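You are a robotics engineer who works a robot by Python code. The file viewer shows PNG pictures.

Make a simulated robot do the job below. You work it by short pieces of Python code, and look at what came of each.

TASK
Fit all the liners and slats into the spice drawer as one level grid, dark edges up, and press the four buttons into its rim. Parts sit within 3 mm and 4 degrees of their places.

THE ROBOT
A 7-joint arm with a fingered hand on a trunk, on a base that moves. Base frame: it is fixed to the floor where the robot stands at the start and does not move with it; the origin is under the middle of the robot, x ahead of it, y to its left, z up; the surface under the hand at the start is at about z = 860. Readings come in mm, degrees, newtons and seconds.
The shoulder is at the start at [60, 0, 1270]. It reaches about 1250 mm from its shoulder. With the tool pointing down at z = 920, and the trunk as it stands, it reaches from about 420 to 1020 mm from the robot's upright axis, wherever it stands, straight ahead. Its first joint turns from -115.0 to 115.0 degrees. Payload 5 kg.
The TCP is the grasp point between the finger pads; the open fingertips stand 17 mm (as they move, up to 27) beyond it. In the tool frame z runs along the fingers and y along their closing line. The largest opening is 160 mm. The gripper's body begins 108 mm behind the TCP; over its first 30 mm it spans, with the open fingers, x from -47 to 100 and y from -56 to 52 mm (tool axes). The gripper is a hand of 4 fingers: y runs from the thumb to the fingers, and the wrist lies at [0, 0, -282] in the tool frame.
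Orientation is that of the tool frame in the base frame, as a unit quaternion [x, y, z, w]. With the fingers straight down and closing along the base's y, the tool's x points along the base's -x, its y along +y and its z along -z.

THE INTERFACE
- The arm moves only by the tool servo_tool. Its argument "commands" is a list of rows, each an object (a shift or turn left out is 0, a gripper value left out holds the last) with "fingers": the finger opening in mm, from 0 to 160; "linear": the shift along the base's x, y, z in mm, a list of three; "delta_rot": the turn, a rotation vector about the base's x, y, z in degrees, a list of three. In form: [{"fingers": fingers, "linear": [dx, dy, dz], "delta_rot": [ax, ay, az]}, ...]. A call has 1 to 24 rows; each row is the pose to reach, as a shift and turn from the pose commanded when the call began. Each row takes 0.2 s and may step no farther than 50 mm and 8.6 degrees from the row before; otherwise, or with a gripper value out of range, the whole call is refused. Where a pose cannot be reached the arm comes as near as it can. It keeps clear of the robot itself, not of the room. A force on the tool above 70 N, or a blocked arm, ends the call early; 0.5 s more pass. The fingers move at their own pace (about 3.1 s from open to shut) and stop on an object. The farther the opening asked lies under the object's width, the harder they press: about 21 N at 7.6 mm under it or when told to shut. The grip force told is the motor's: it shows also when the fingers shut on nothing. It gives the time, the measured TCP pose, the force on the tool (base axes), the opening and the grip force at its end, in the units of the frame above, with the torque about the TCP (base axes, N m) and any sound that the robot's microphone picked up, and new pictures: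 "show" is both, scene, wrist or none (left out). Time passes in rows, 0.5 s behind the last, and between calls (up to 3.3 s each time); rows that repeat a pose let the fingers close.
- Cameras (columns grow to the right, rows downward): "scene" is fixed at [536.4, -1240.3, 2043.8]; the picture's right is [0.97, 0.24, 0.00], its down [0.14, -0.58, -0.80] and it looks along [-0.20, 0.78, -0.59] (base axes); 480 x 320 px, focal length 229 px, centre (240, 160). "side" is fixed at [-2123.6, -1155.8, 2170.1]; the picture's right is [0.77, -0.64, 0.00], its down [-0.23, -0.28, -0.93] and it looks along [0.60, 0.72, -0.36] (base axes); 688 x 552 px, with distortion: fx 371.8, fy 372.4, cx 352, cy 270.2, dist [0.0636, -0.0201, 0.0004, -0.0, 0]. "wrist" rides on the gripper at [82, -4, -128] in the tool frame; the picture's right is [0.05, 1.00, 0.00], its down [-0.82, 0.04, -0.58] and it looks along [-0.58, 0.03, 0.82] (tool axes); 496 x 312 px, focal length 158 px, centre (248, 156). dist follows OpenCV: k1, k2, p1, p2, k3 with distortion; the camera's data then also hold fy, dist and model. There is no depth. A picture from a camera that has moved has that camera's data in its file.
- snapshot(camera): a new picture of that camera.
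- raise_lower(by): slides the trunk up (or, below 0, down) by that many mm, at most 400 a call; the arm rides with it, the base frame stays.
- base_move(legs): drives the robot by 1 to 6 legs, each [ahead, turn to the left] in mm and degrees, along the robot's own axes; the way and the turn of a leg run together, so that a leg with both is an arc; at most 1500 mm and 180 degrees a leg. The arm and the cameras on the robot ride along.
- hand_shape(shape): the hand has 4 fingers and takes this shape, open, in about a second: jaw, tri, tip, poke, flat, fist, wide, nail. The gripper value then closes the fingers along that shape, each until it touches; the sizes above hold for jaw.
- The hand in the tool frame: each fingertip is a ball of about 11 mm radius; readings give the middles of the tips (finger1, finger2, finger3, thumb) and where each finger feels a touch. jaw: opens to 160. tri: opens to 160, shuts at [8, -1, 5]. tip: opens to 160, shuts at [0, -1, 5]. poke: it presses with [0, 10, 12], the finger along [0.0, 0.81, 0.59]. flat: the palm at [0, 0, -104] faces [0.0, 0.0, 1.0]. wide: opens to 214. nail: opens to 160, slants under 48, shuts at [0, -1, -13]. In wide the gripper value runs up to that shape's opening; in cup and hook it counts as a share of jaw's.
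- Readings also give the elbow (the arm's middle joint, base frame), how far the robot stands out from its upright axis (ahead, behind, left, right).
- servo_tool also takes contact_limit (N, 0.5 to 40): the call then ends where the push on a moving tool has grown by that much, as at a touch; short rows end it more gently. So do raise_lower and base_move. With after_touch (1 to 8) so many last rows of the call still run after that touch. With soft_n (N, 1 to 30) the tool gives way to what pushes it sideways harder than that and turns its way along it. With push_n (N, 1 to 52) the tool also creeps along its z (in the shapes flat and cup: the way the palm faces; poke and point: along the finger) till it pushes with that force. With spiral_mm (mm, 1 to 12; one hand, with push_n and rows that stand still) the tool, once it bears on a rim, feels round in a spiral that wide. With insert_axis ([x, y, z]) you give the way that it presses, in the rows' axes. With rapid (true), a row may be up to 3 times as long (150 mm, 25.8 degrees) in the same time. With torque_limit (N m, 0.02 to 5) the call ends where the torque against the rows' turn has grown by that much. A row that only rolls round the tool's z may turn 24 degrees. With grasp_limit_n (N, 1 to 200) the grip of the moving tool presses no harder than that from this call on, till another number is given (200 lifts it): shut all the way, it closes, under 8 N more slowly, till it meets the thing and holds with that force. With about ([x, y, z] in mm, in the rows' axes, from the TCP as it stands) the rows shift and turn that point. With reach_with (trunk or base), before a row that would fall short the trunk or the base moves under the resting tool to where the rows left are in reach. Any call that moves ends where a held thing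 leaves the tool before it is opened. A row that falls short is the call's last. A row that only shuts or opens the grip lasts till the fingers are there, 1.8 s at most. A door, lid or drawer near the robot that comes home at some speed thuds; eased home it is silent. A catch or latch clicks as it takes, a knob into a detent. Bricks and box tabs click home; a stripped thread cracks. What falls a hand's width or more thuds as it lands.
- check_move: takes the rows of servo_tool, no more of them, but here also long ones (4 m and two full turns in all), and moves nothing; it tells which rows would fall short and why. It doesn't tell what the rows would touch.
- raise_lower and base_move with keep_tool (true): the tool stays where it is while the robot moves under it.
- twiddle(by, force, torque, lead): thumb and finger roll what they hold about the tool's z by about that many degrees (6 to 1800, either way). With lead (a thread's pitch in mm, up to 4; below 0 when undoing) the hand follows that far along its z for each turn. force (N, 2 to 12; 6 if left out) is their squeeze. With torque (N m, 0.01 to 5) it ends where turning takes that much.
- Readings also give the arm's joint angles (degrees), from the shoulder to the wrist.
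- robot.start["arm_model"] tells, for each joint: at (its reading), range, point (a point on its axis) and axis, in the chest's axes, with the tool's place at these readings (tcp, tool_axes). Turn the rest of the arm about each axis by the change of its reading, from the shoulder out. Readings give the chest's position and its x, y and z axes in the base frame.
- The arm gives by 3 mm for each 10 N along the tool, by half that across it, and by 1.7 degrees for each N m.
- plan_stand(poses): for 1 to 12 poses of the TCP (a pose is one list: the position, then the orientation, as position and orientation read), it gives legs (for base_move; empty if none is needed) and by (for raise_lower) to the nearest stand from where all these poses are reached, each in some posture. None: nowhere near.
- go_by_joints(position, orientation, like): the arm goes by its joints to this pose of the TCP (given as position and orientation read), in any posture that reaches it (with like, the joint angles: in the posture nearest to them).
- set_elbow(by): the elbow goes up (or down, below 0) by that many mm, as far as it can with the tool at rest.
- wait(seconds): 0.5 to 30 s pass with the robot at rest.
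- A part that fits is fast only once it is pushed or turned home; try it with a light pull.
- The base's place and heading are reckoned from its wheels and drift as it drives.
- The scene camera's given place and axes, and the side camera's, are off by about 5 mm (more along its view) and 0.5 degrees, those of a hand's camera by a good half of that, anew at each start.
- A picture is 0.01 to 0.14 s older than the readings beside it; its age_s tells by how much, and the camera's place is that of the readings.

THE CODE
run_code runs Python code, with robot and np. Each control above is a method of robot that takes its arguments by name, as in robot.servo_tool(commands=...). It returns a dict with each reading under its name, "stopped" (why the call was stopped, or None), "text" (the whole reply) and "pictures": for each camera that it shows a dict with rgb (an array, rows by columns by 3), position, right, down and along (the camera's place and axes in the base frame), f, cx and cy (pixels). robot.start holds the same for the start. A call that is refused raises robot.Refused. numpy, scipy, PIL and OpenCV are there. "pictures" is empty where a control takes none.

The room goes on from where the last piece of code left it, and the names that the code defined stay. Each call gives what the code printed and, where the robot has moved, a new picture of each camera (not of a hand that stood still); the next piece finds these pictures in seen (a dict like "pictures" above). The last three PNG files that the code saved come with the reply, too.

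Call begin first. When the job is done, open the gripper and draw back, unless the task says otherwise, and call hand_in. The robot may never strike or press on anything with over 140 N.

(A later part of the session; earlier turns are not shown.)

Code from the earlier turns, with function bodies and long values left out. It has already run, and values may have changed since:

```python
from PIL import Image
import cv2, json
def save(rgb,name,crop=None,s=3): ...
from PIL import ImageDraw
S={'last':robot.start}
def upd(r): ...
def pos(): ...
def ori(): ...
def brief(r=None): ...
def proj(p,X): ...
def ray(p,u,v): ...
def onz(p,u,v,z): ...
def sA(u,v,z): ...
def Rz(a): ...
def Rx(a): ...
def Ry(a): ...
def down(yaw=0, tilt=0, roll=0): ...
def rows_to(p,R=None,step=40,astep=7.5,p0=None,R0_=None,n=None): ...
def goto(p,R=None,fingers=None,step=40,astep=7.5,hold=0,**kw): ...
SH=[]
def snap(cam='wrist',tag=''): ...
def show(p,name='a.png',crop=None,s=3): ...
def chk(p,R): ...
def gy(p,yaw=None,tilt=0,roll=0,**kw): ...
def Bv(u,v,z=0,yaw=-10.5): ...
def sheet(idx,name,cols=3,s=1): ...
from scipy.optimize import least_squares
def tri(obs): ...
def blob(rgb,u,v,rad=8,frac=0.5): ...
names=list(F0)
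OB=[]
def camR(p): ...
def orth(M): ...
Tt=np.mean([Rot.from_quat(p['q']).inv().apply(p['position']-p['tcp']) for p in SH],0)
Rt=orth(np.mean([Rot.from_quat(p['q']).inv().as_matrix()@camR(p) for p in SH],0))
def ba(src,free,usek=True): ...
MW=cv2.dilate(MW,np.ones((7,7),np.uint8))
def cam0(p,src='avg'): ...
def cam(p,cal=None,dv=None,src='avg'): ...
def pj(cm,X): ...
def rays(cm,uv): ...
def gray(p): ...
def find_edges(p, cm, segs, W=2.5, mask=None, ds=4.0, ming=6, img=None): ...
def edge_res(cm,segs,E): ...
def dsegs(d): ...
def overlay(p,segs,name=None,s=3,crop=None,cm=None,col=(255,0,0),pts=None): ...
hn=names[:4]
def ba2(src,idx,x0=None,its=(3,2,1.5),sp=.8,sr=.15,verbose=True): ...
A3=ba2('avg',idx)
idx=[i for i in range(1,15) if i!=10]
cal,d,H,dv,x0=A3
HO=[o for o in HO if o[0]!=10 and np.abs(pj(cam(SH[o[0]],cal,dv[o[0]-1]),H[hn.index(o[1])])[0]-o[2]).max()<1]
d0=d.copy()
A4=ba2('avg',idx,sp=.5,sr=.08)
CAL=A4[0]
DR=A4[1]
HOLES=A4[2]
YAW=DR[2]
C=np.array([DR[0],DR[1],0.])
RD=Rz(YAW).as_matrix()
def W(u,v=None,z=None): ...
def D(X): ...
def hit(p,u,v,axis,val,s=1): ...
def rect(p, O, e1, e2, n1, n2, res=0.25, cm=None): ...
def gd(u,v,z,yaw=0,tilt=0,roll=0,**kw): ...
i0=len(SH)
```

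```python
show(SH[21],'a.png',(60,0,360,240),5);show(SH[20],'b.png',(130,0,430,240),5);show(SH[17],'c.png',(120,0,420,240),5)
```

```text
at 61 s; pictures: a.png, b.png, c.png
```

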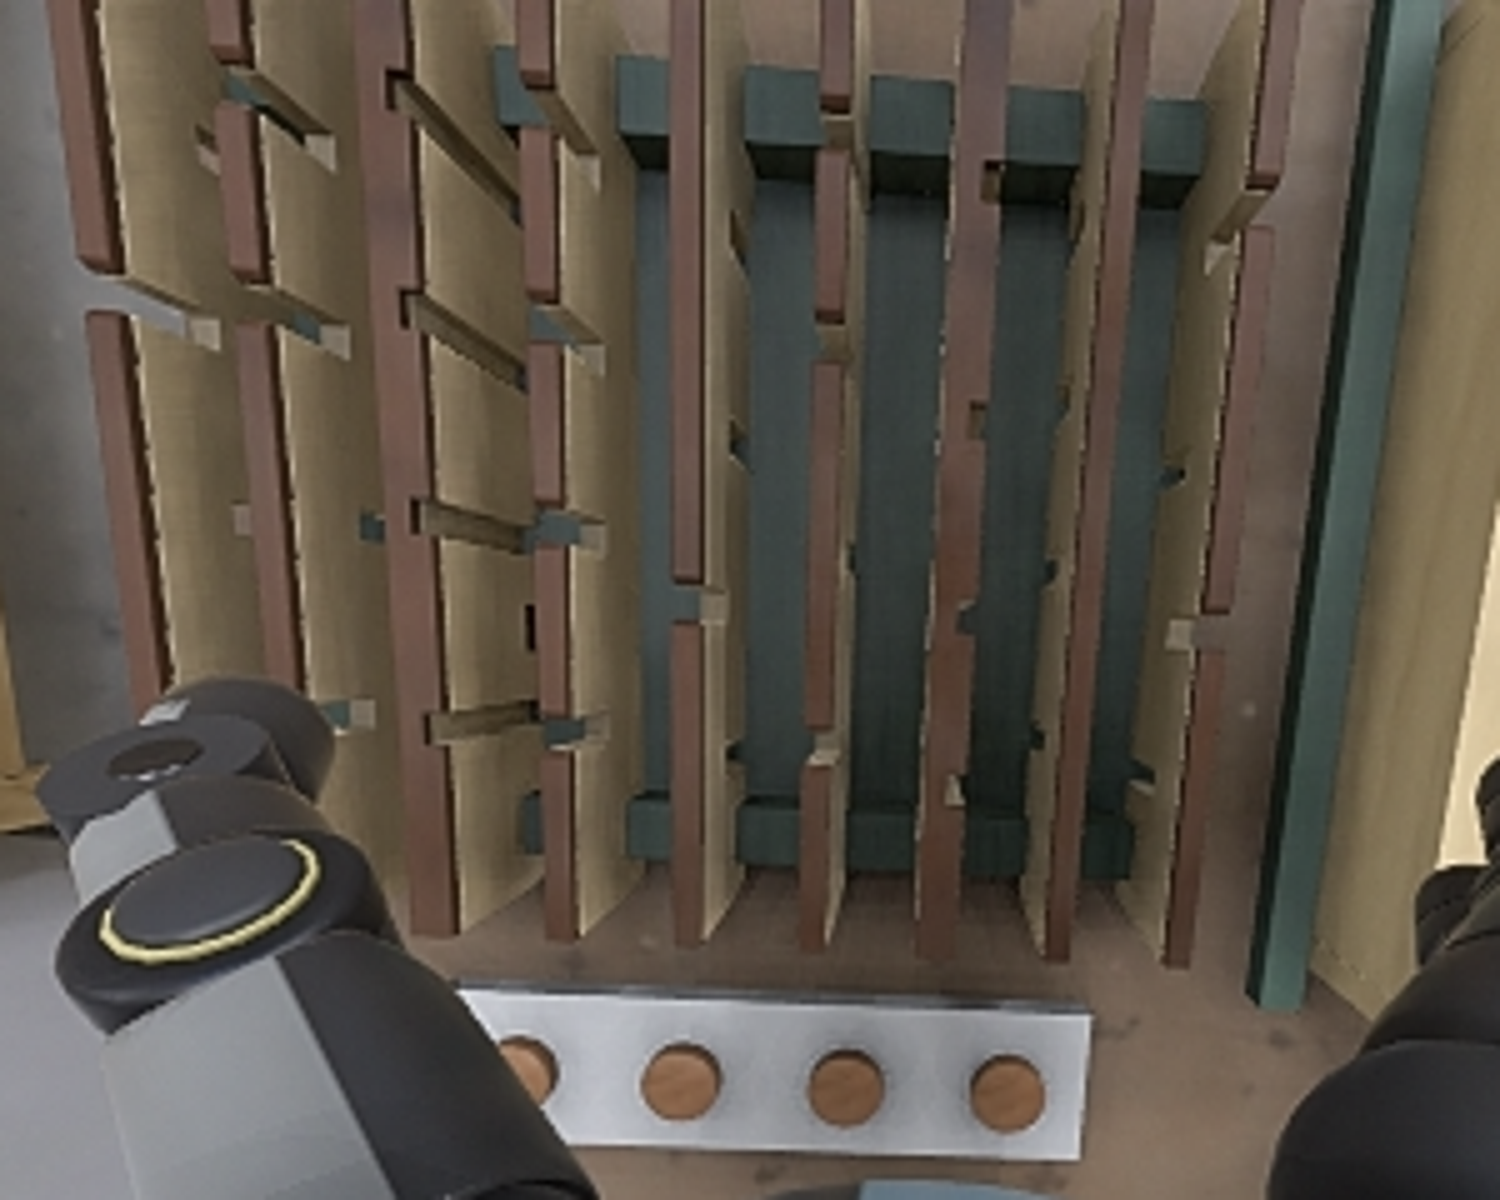

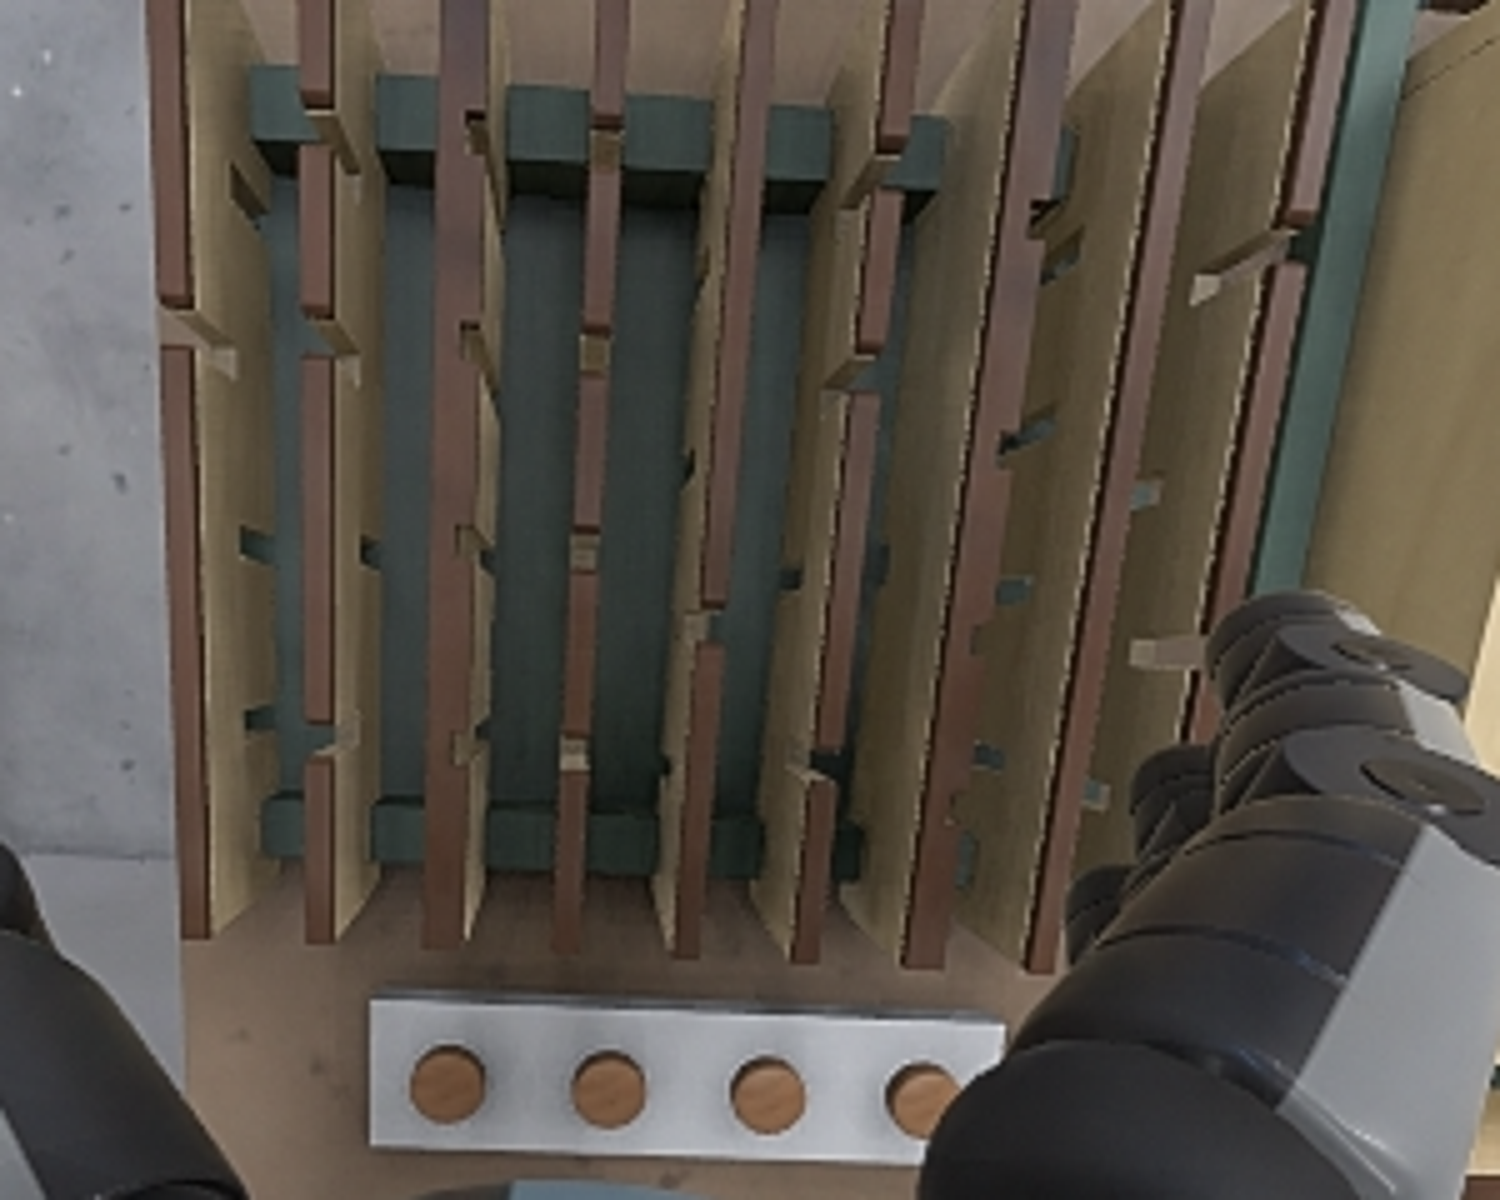

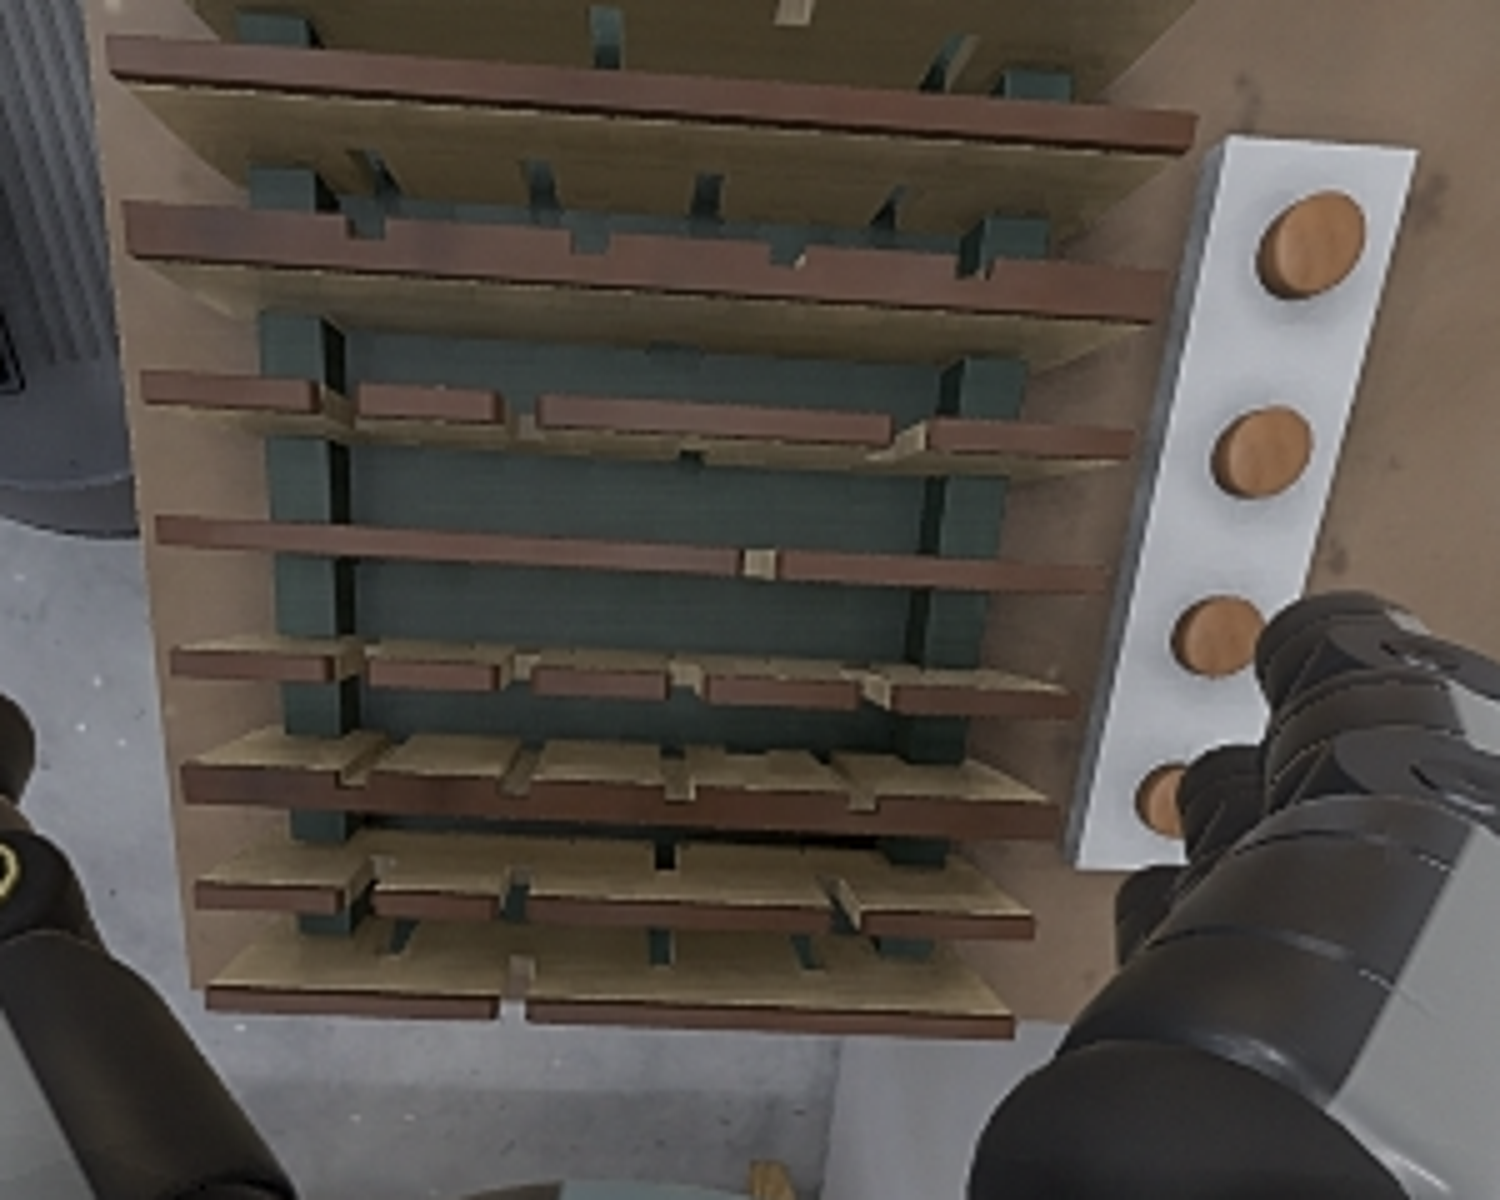

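```python
def tri2(obs):
    A=np.zeros((3,3));b=np.zeros(3);L=[]
    for p,u,v in obs:
        cm=cam(p);d=rays(cm,[u,v])[0];d/=np.linalg.norm(d);M=np.eye(3)-np.outer(d,d);A+=M;b+=M@cm[1];L.append((M,cm[1]))
    X=np.linalg.solve(A,b);return D(X),np.round([np.linalg.norm(M@(X-c)) for M,c in L],2)
def cp(i,u,v,x0,y0,s): return (SH[i],x0+(u+.5)/s-.5,y0+(v+.5)/s-.5)
print(tri2([cp(21,1057,962,60,0,5),cp(20,1040,972,130,0,5),cp(17,1195,132,120,0,5)]))
print(tri2([cp(21,688,946,60,0,5),cp(20,685,958,130,0,5),cp(17,1103,578,120,0,5)]))
print(tri2([cp(21,435,937,60,0,5),cp(20,443,948,130,0,5),cp(17,1058,818,120,0,5)]))
print(tri2([cp(21,1008,1094,60,0,5),cp(17,1315,243,120,0,5)]))
print(tri2([cp(21,846,1088,60,0,5),cp(20,768,1098,130,0,5),cp(17,1266,450,120,0,5)]))
```

```text
(array([ 133.01, -355.13,  923.67]), array([0.08, 0.23, 0.31]))
(array([ 133.52, -463.19,  921.87]), array([0.28, 0.4 , 0.57]))
(array([ 133.61, -535.42,  922.53]), array([0.27, 0.55, 0.8 ]))
(array([ 204.46, -359.56,  877.47]), array([0.02, 0.02]))
(array([ 207.03, -419.06,  874.62]), array([0.85, 0.95, 0.52]))
at 61 s; pictures: none, as the robot has not moved
```

```python
def grid(a,x0,y0,res,step=20,sx=1,sy=1,name=None):
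    im=Image.fromarray(a);dr=ImageDraw.Draw(im)
    for k in range(-2000,2000,step):
        px=(k-x0)*sx/res
        if 0<=px<im.width: dr.line([px,0,px,8],fill=(255,255,0));dr.text((px+2,8),str(k),fill=(255,255,0))
        py=(k-y0)*sy/res
        if 0<=py<im.height: dr.line([0,py,8,py],fill=(255,255,0));dr.text((10,py-5),str(k),fill=(255,255,0))
    if name: im.save(name)
    return im
def top(p,u0,u1,v0,v1,z,res=.25,name=None,step=20):
    # u to the right, v up
    a=rect(p,[u0,v1,z],[1,0,0],[0,-1,0],u1-u0,v1-v0,res)
    return grid(a,u0,v1,res,step,1,-1,name)
top(SH[16],-160,160,-630,-290,922.5,name='a.png');top(SH[24],-160,160,-630,-290,922.5,name='b.png')
```

```text
at 61 s; pictures: a.png, b.png
```

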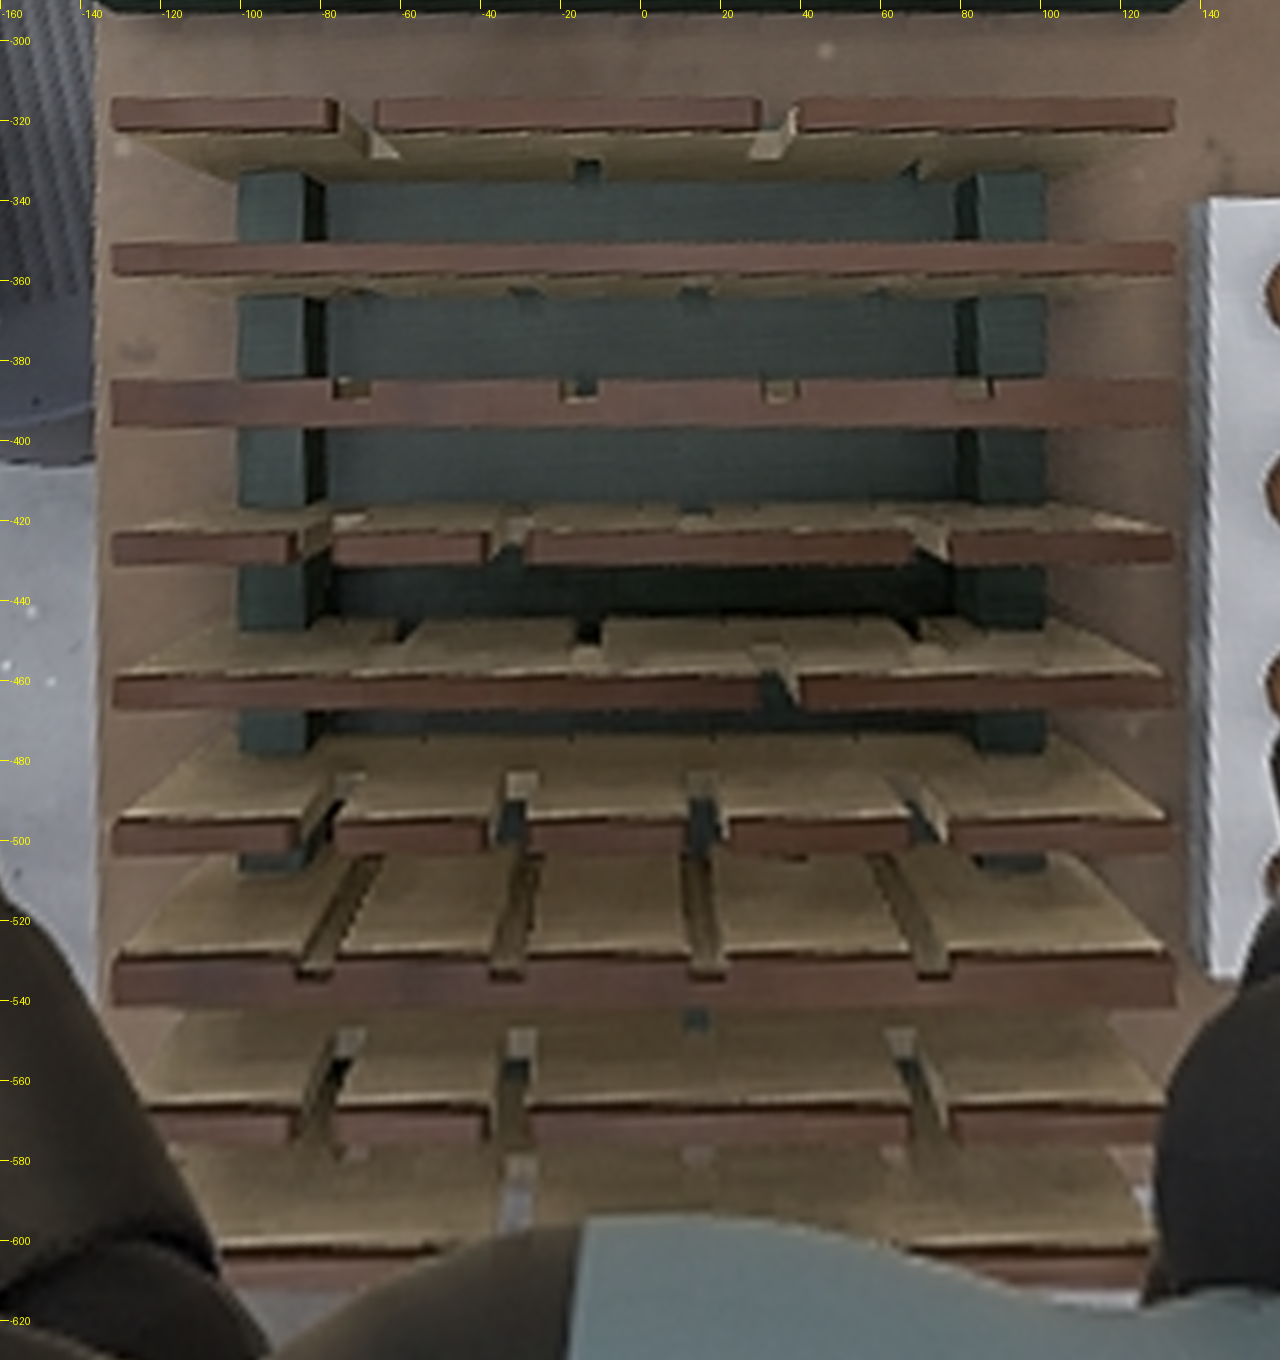

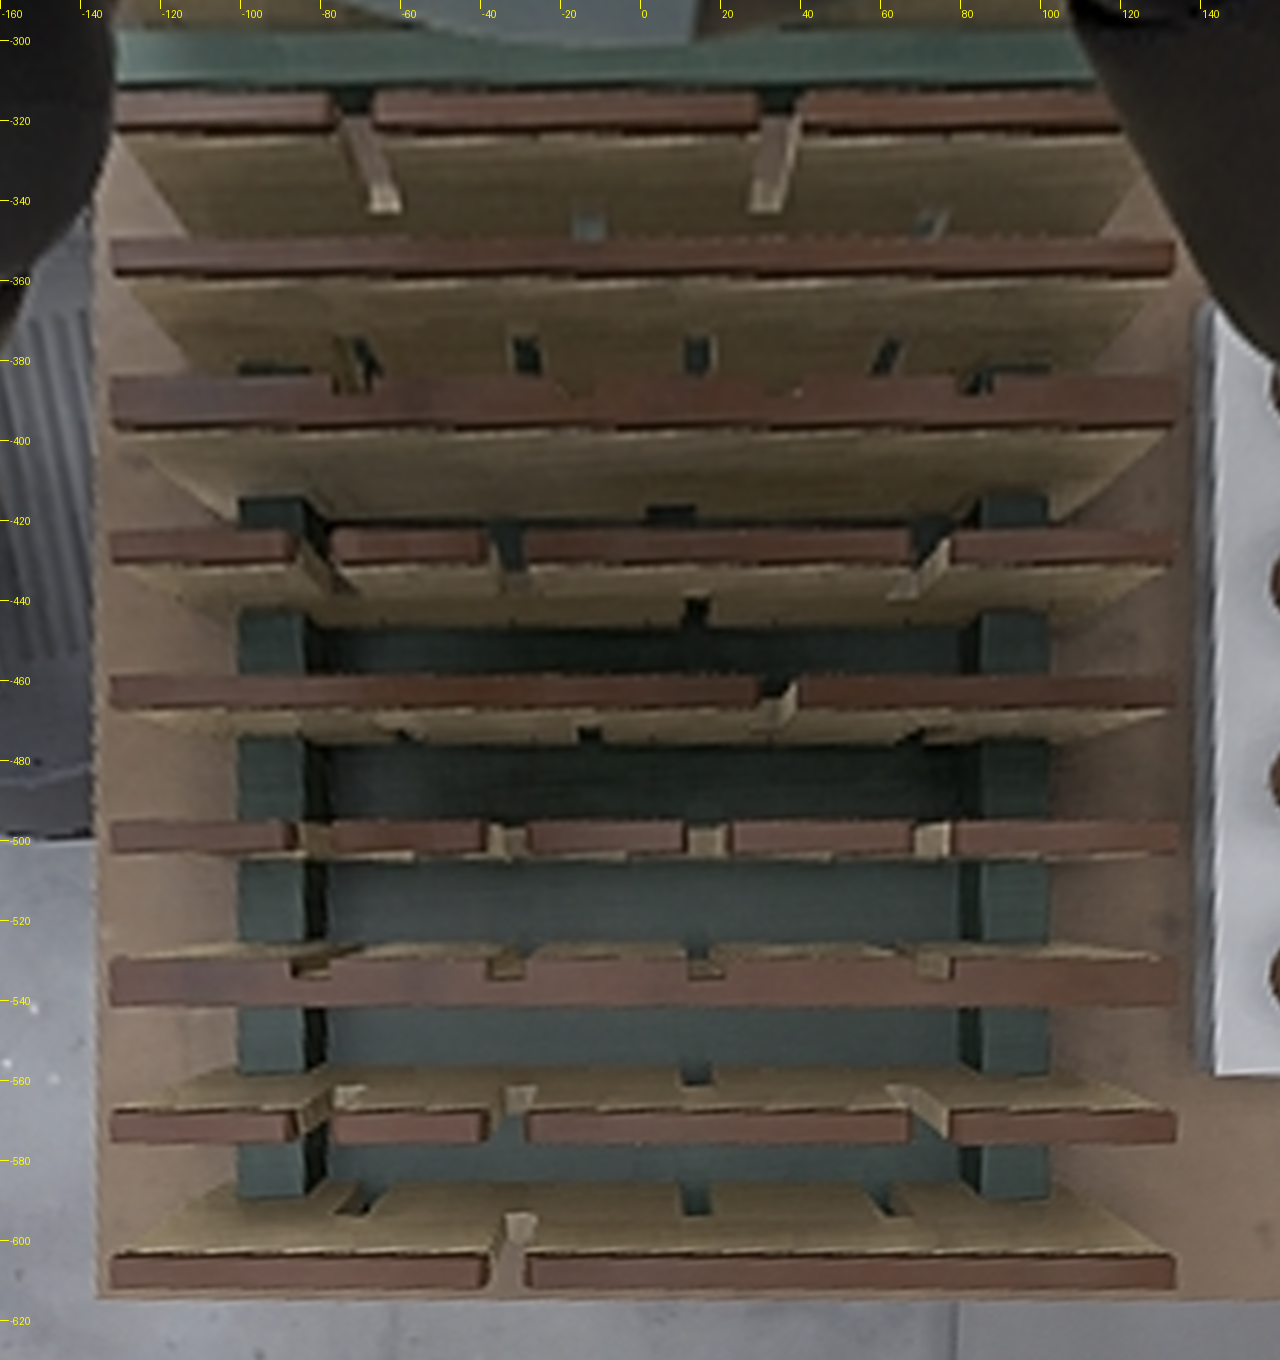

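```python
gd(100,-200,1060,0,10)
i0=len(SH)
for u,v,z,yaw,tilt in [(200,-130,1000,0,5),(270,-130,1000,0,5),(270,0,1000,0,5),(200,0,1000,0,5),(200,130,1030,0,5),(270,130,1030,0,5),(200,100,1030,90,20),(200,-30,1000,90,20),(200,-150,1000,90,20),(200,-150,1000,-90,20),(200,0,1000,-90,20),(200,130,1030,-90,20)]:
    if yaw!=round(S['yaw']-YAW): gd(140,v,1060,round(S['yaw']-YAW),10);gd(140,v,1060,yaw,10)
    r=gd(u,v,z,yaw,tilt,hold=2);p=snap(tag='B');print(len(SH)-1,D(pos()),r['joint angles'],r['stopped'])
sheet(range(i0,len(SH)),'a.png')
```

```text
27 [ 199.17 -131.64  999.9 ] [26.9, 52.1, 26.9, 84.5, -25.6, 54.9, -71.2] None
28 [ 269.95 -131.28  998.8 ] [24.1, 59.0, 26.5, 69.3, -25.2, 62.5, -74.4] None
29 [269.72   1.1  998.9 ] [14.9, 60.6, 27.2, 66.1, -25.3, 63.9, -65.9] None
30 [ 199.51    1.97 1001.5 ] [17.0, 53.4, 27.3, 81.6, -24.7, 56.3, -62.6] None
31 [ 200.5  129.7 1030. ] [7.1, 55.1, 28.0, 73.8, -23.9, 61.8, -55.4] None
32 [ 267.61  127.5  1031.4 ] [5.4, 62.1, 27.4, 58.0, -23.9, 69.3, -60.0] None
33 [ 199.55  102.09 1029.1 ] [6.5, 58.7, 36.9, 73.7, -50.7, 74.6, -127.6] None
34 [ 200.68  -31.75 1002.  ] [17.2, 56.4, 36.0, 83.4, -54.3, 66.9, -130.6] None
35 [ 201.16 -147.36  999.5 ] [26.1, 54.0, 34.6, 88.0, -55.9, 62.2, -136.3] None
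36 [ 199.49 -151.77  998.  ] [30.3, 49.8, 17.2, 88.0, 9.5, 46.5, -14.4] None
37 [ 199.43    2.36 1000.8 ] [18.6, 49.3, 17.2, 88.9, 10.6, 42.2, -4.2] None
38 [ 199.89  128.15 1030.9 ] [8.4, 48.7, 16.8, 85.0, 10.0, 43.0, 6.8] None
at 91 s; pictures: scene, wrist, side, a.png
```

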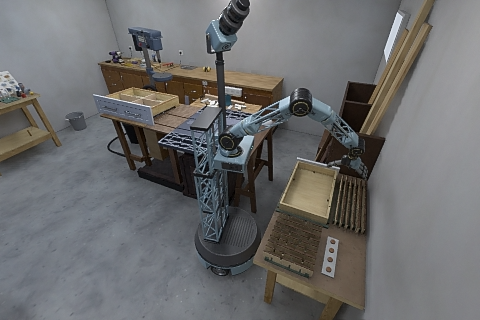

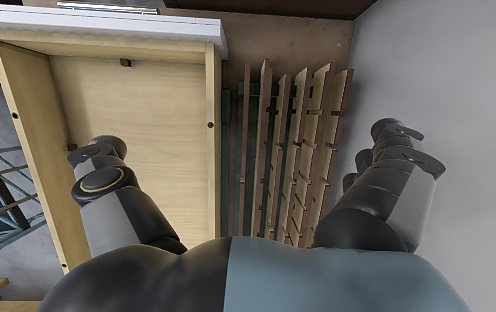

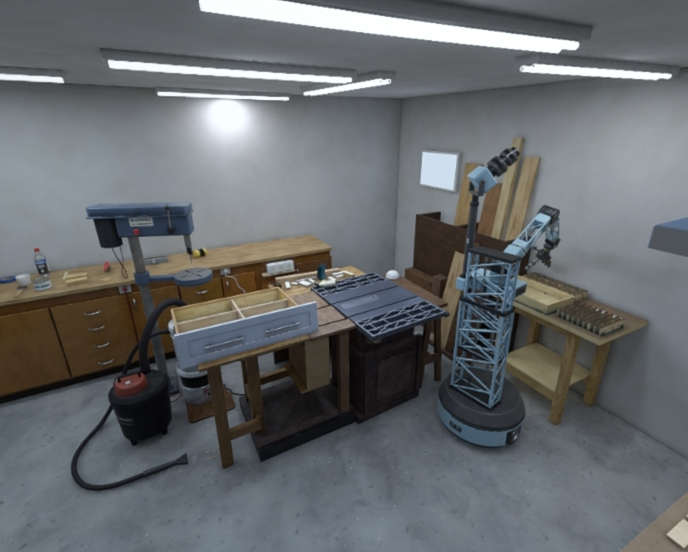

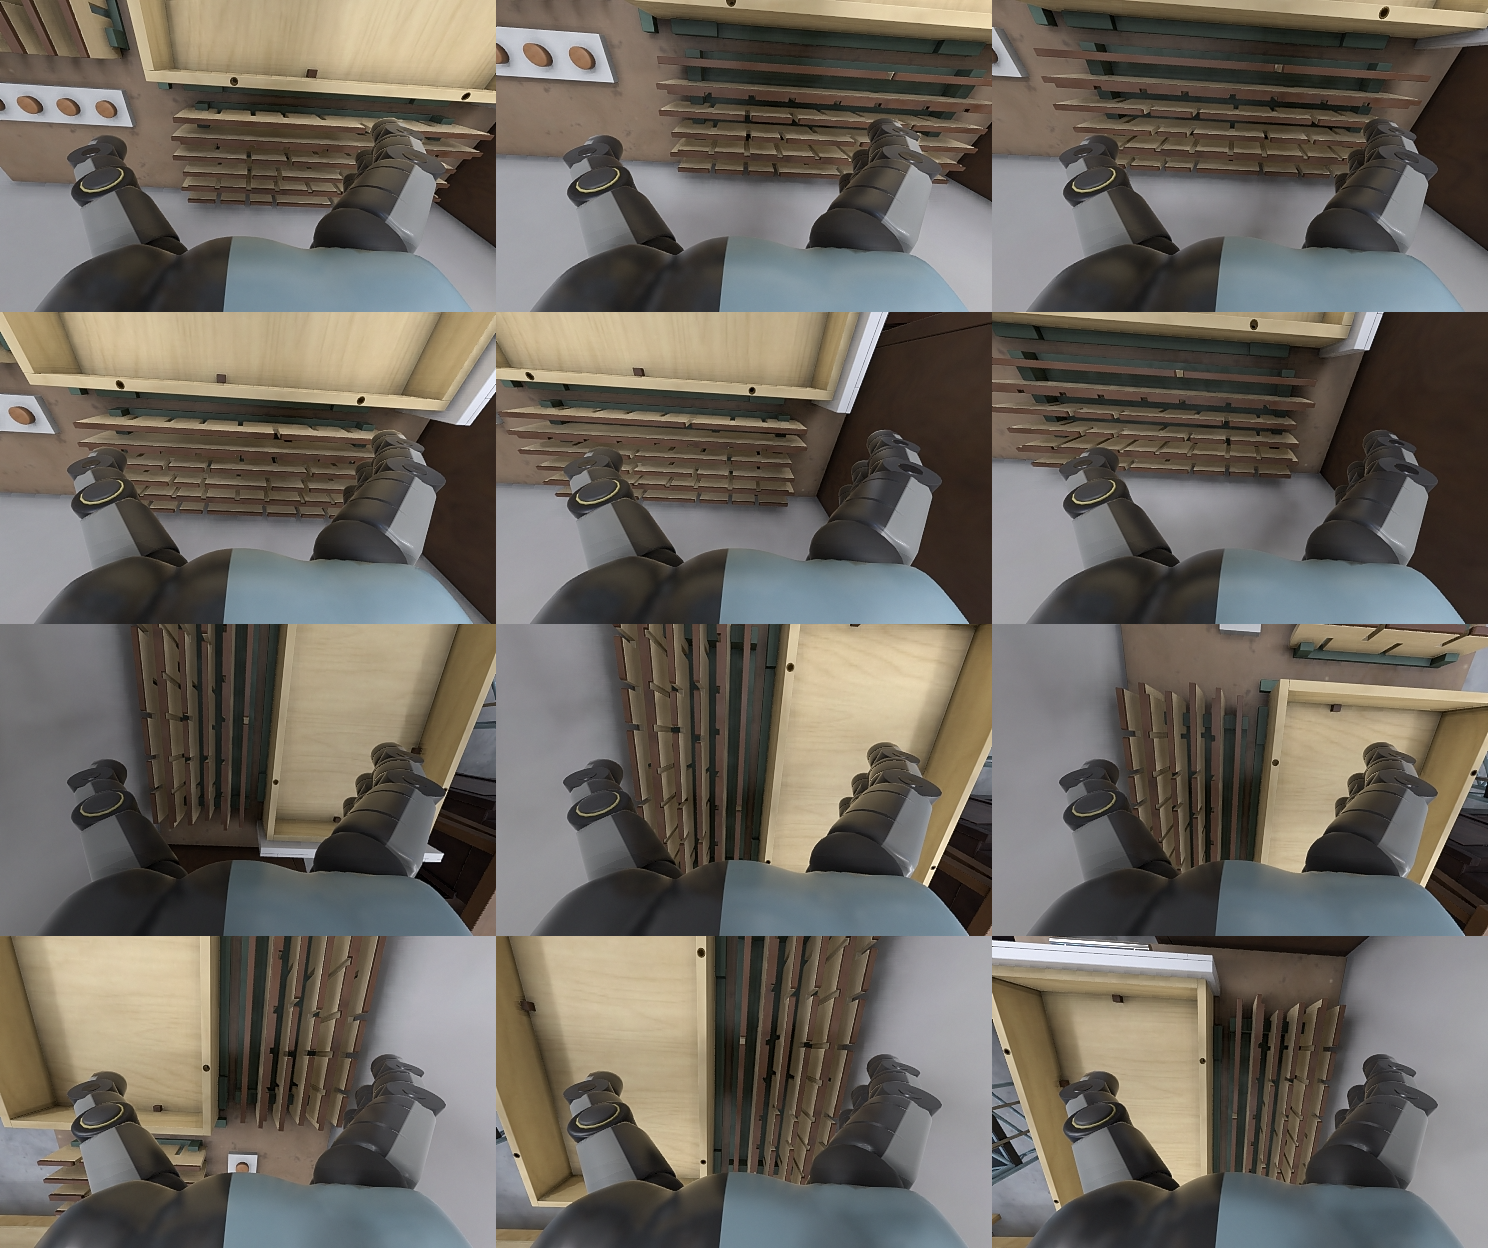

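```python
def top2(p,u0,u1,v0,v1,z,res=.35,name=None,step=20):
    # v to the right, u down
    a=rect(p,[u0,v0,z],[0,1,0],[1,0,0],v1-v0,u1-u0,res)
    return grid(a,v0,u0,res,step,1,1,name)
def vs(ims,name): Image.fromarray(np.vstack([np.array(i) for i in ims])).save(name)
def hs(ims,name): Image.fromarray(np.hstack([np.array(i) for i in ims])).save(name)
vs([top2(SH[i],160,380,-260,260,922.5) for i in (28,29)],'a.png')
vs([top2(SH[i],160,380,-260,260,922.5) for i in (35,38)],'b.png')
vs([top2(SH[i],160,380,-260,260,922.5) for i in (34,37)],'c.png')
print(hit(SH[38],352,15,2,860),hit(SH[35],1122-992,640-624,2,860),hit(SH[27],100,187,2,860))
```

```text
[376.66 331.54 860.  ] [ 384.68 -311.66  860.  ] [ 392.92 -456.18  860.  ]
at 91 s; pictures: a.png, b.png, c.png
```

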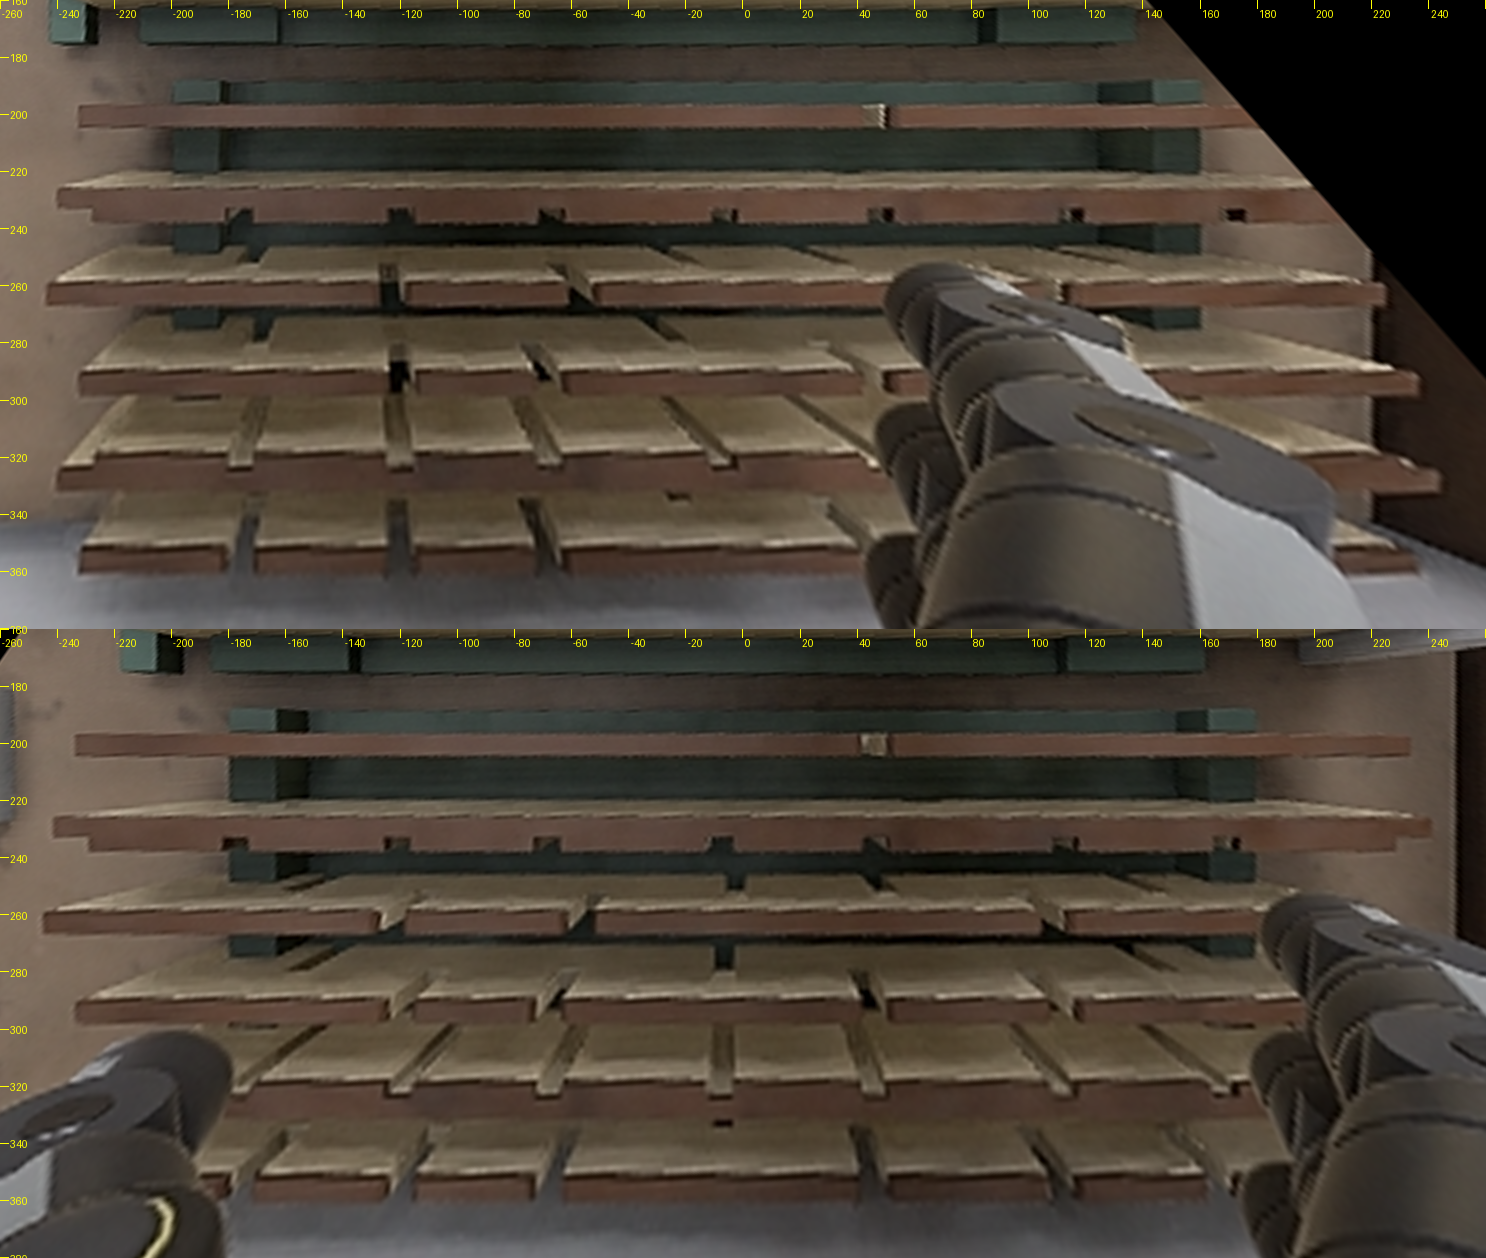

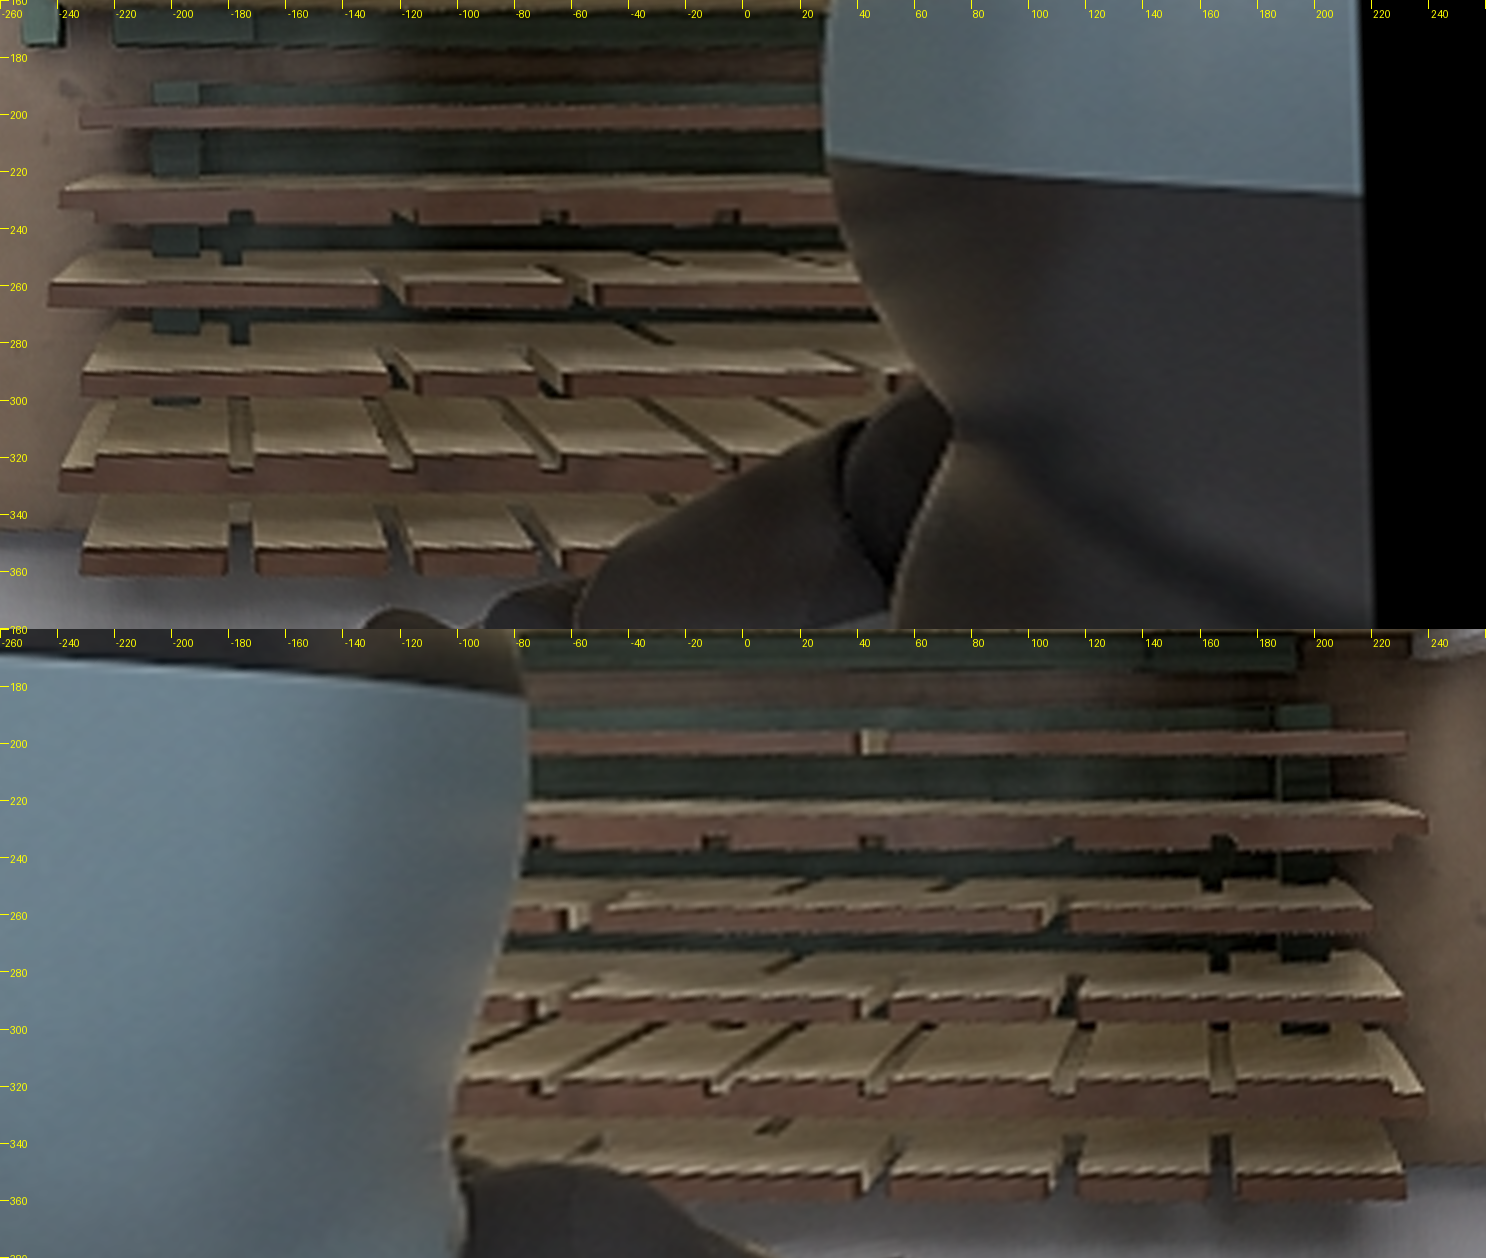

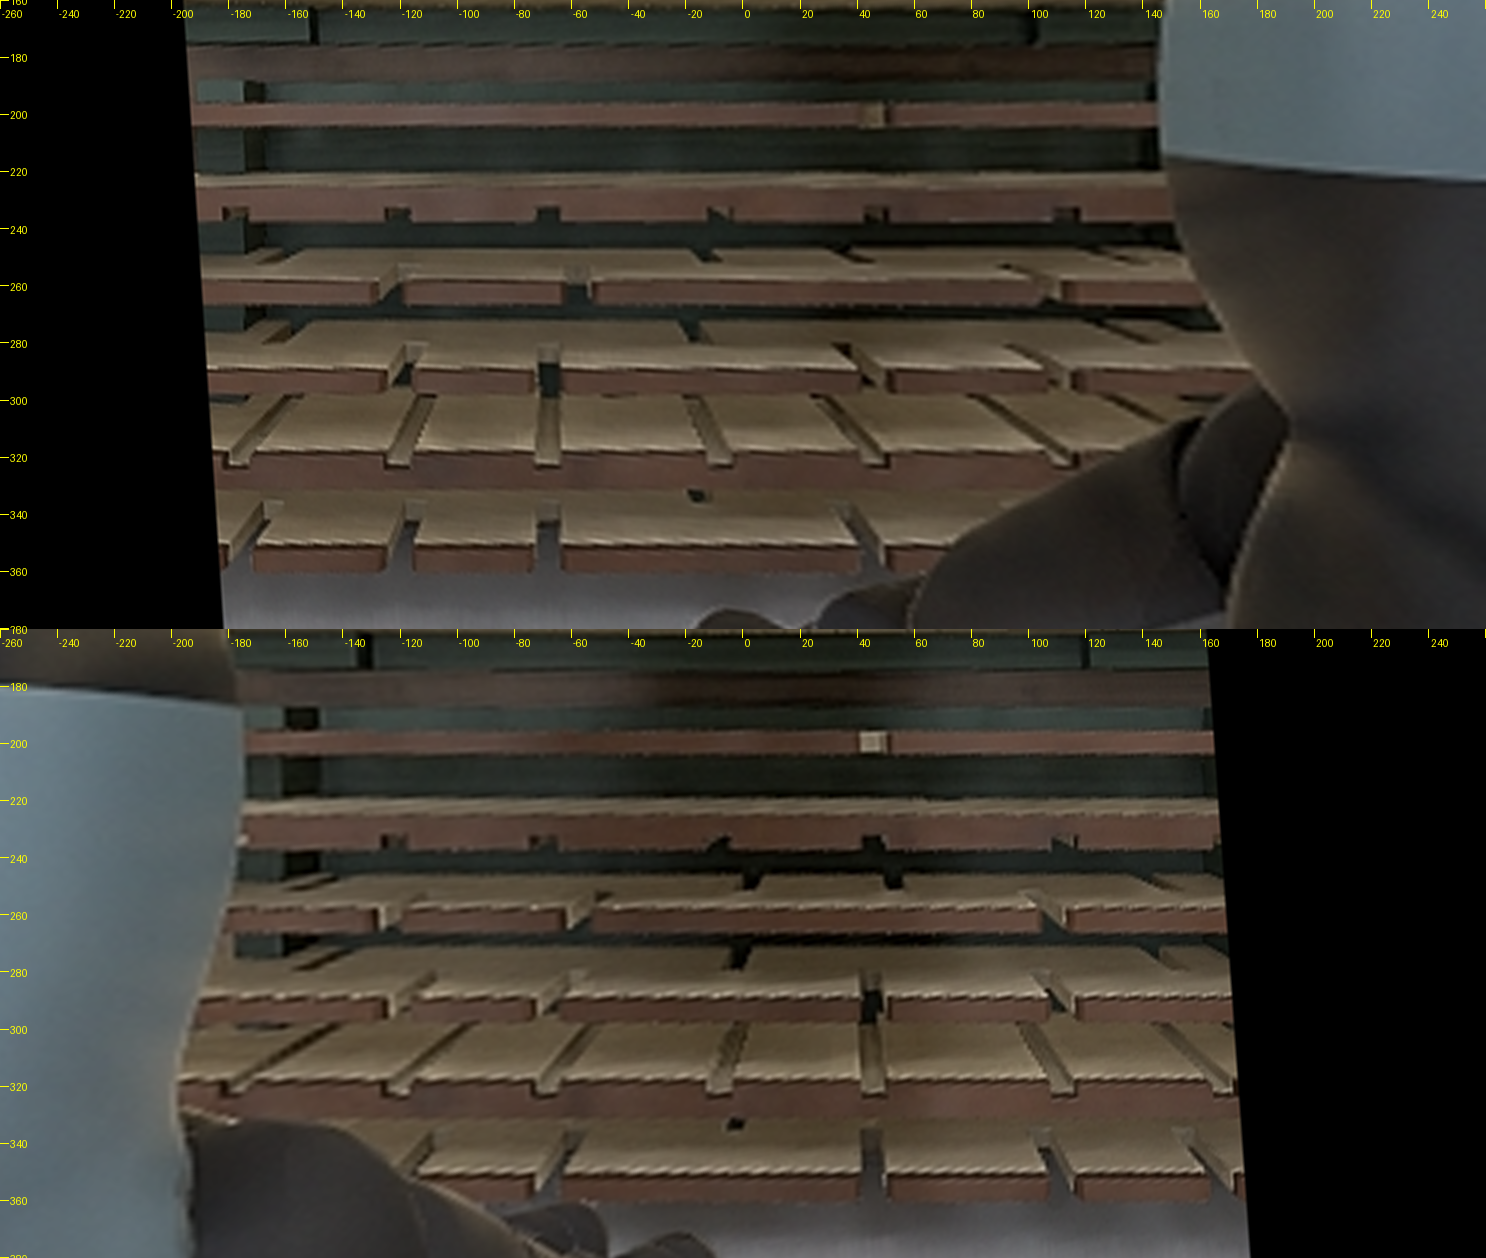

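```python
show(SH[23],'a.png');show(SH[18],'b.png');show(SH[38],'c.png')
```

```text
at 91 s; pictures: a.png, b.png, c.png
```

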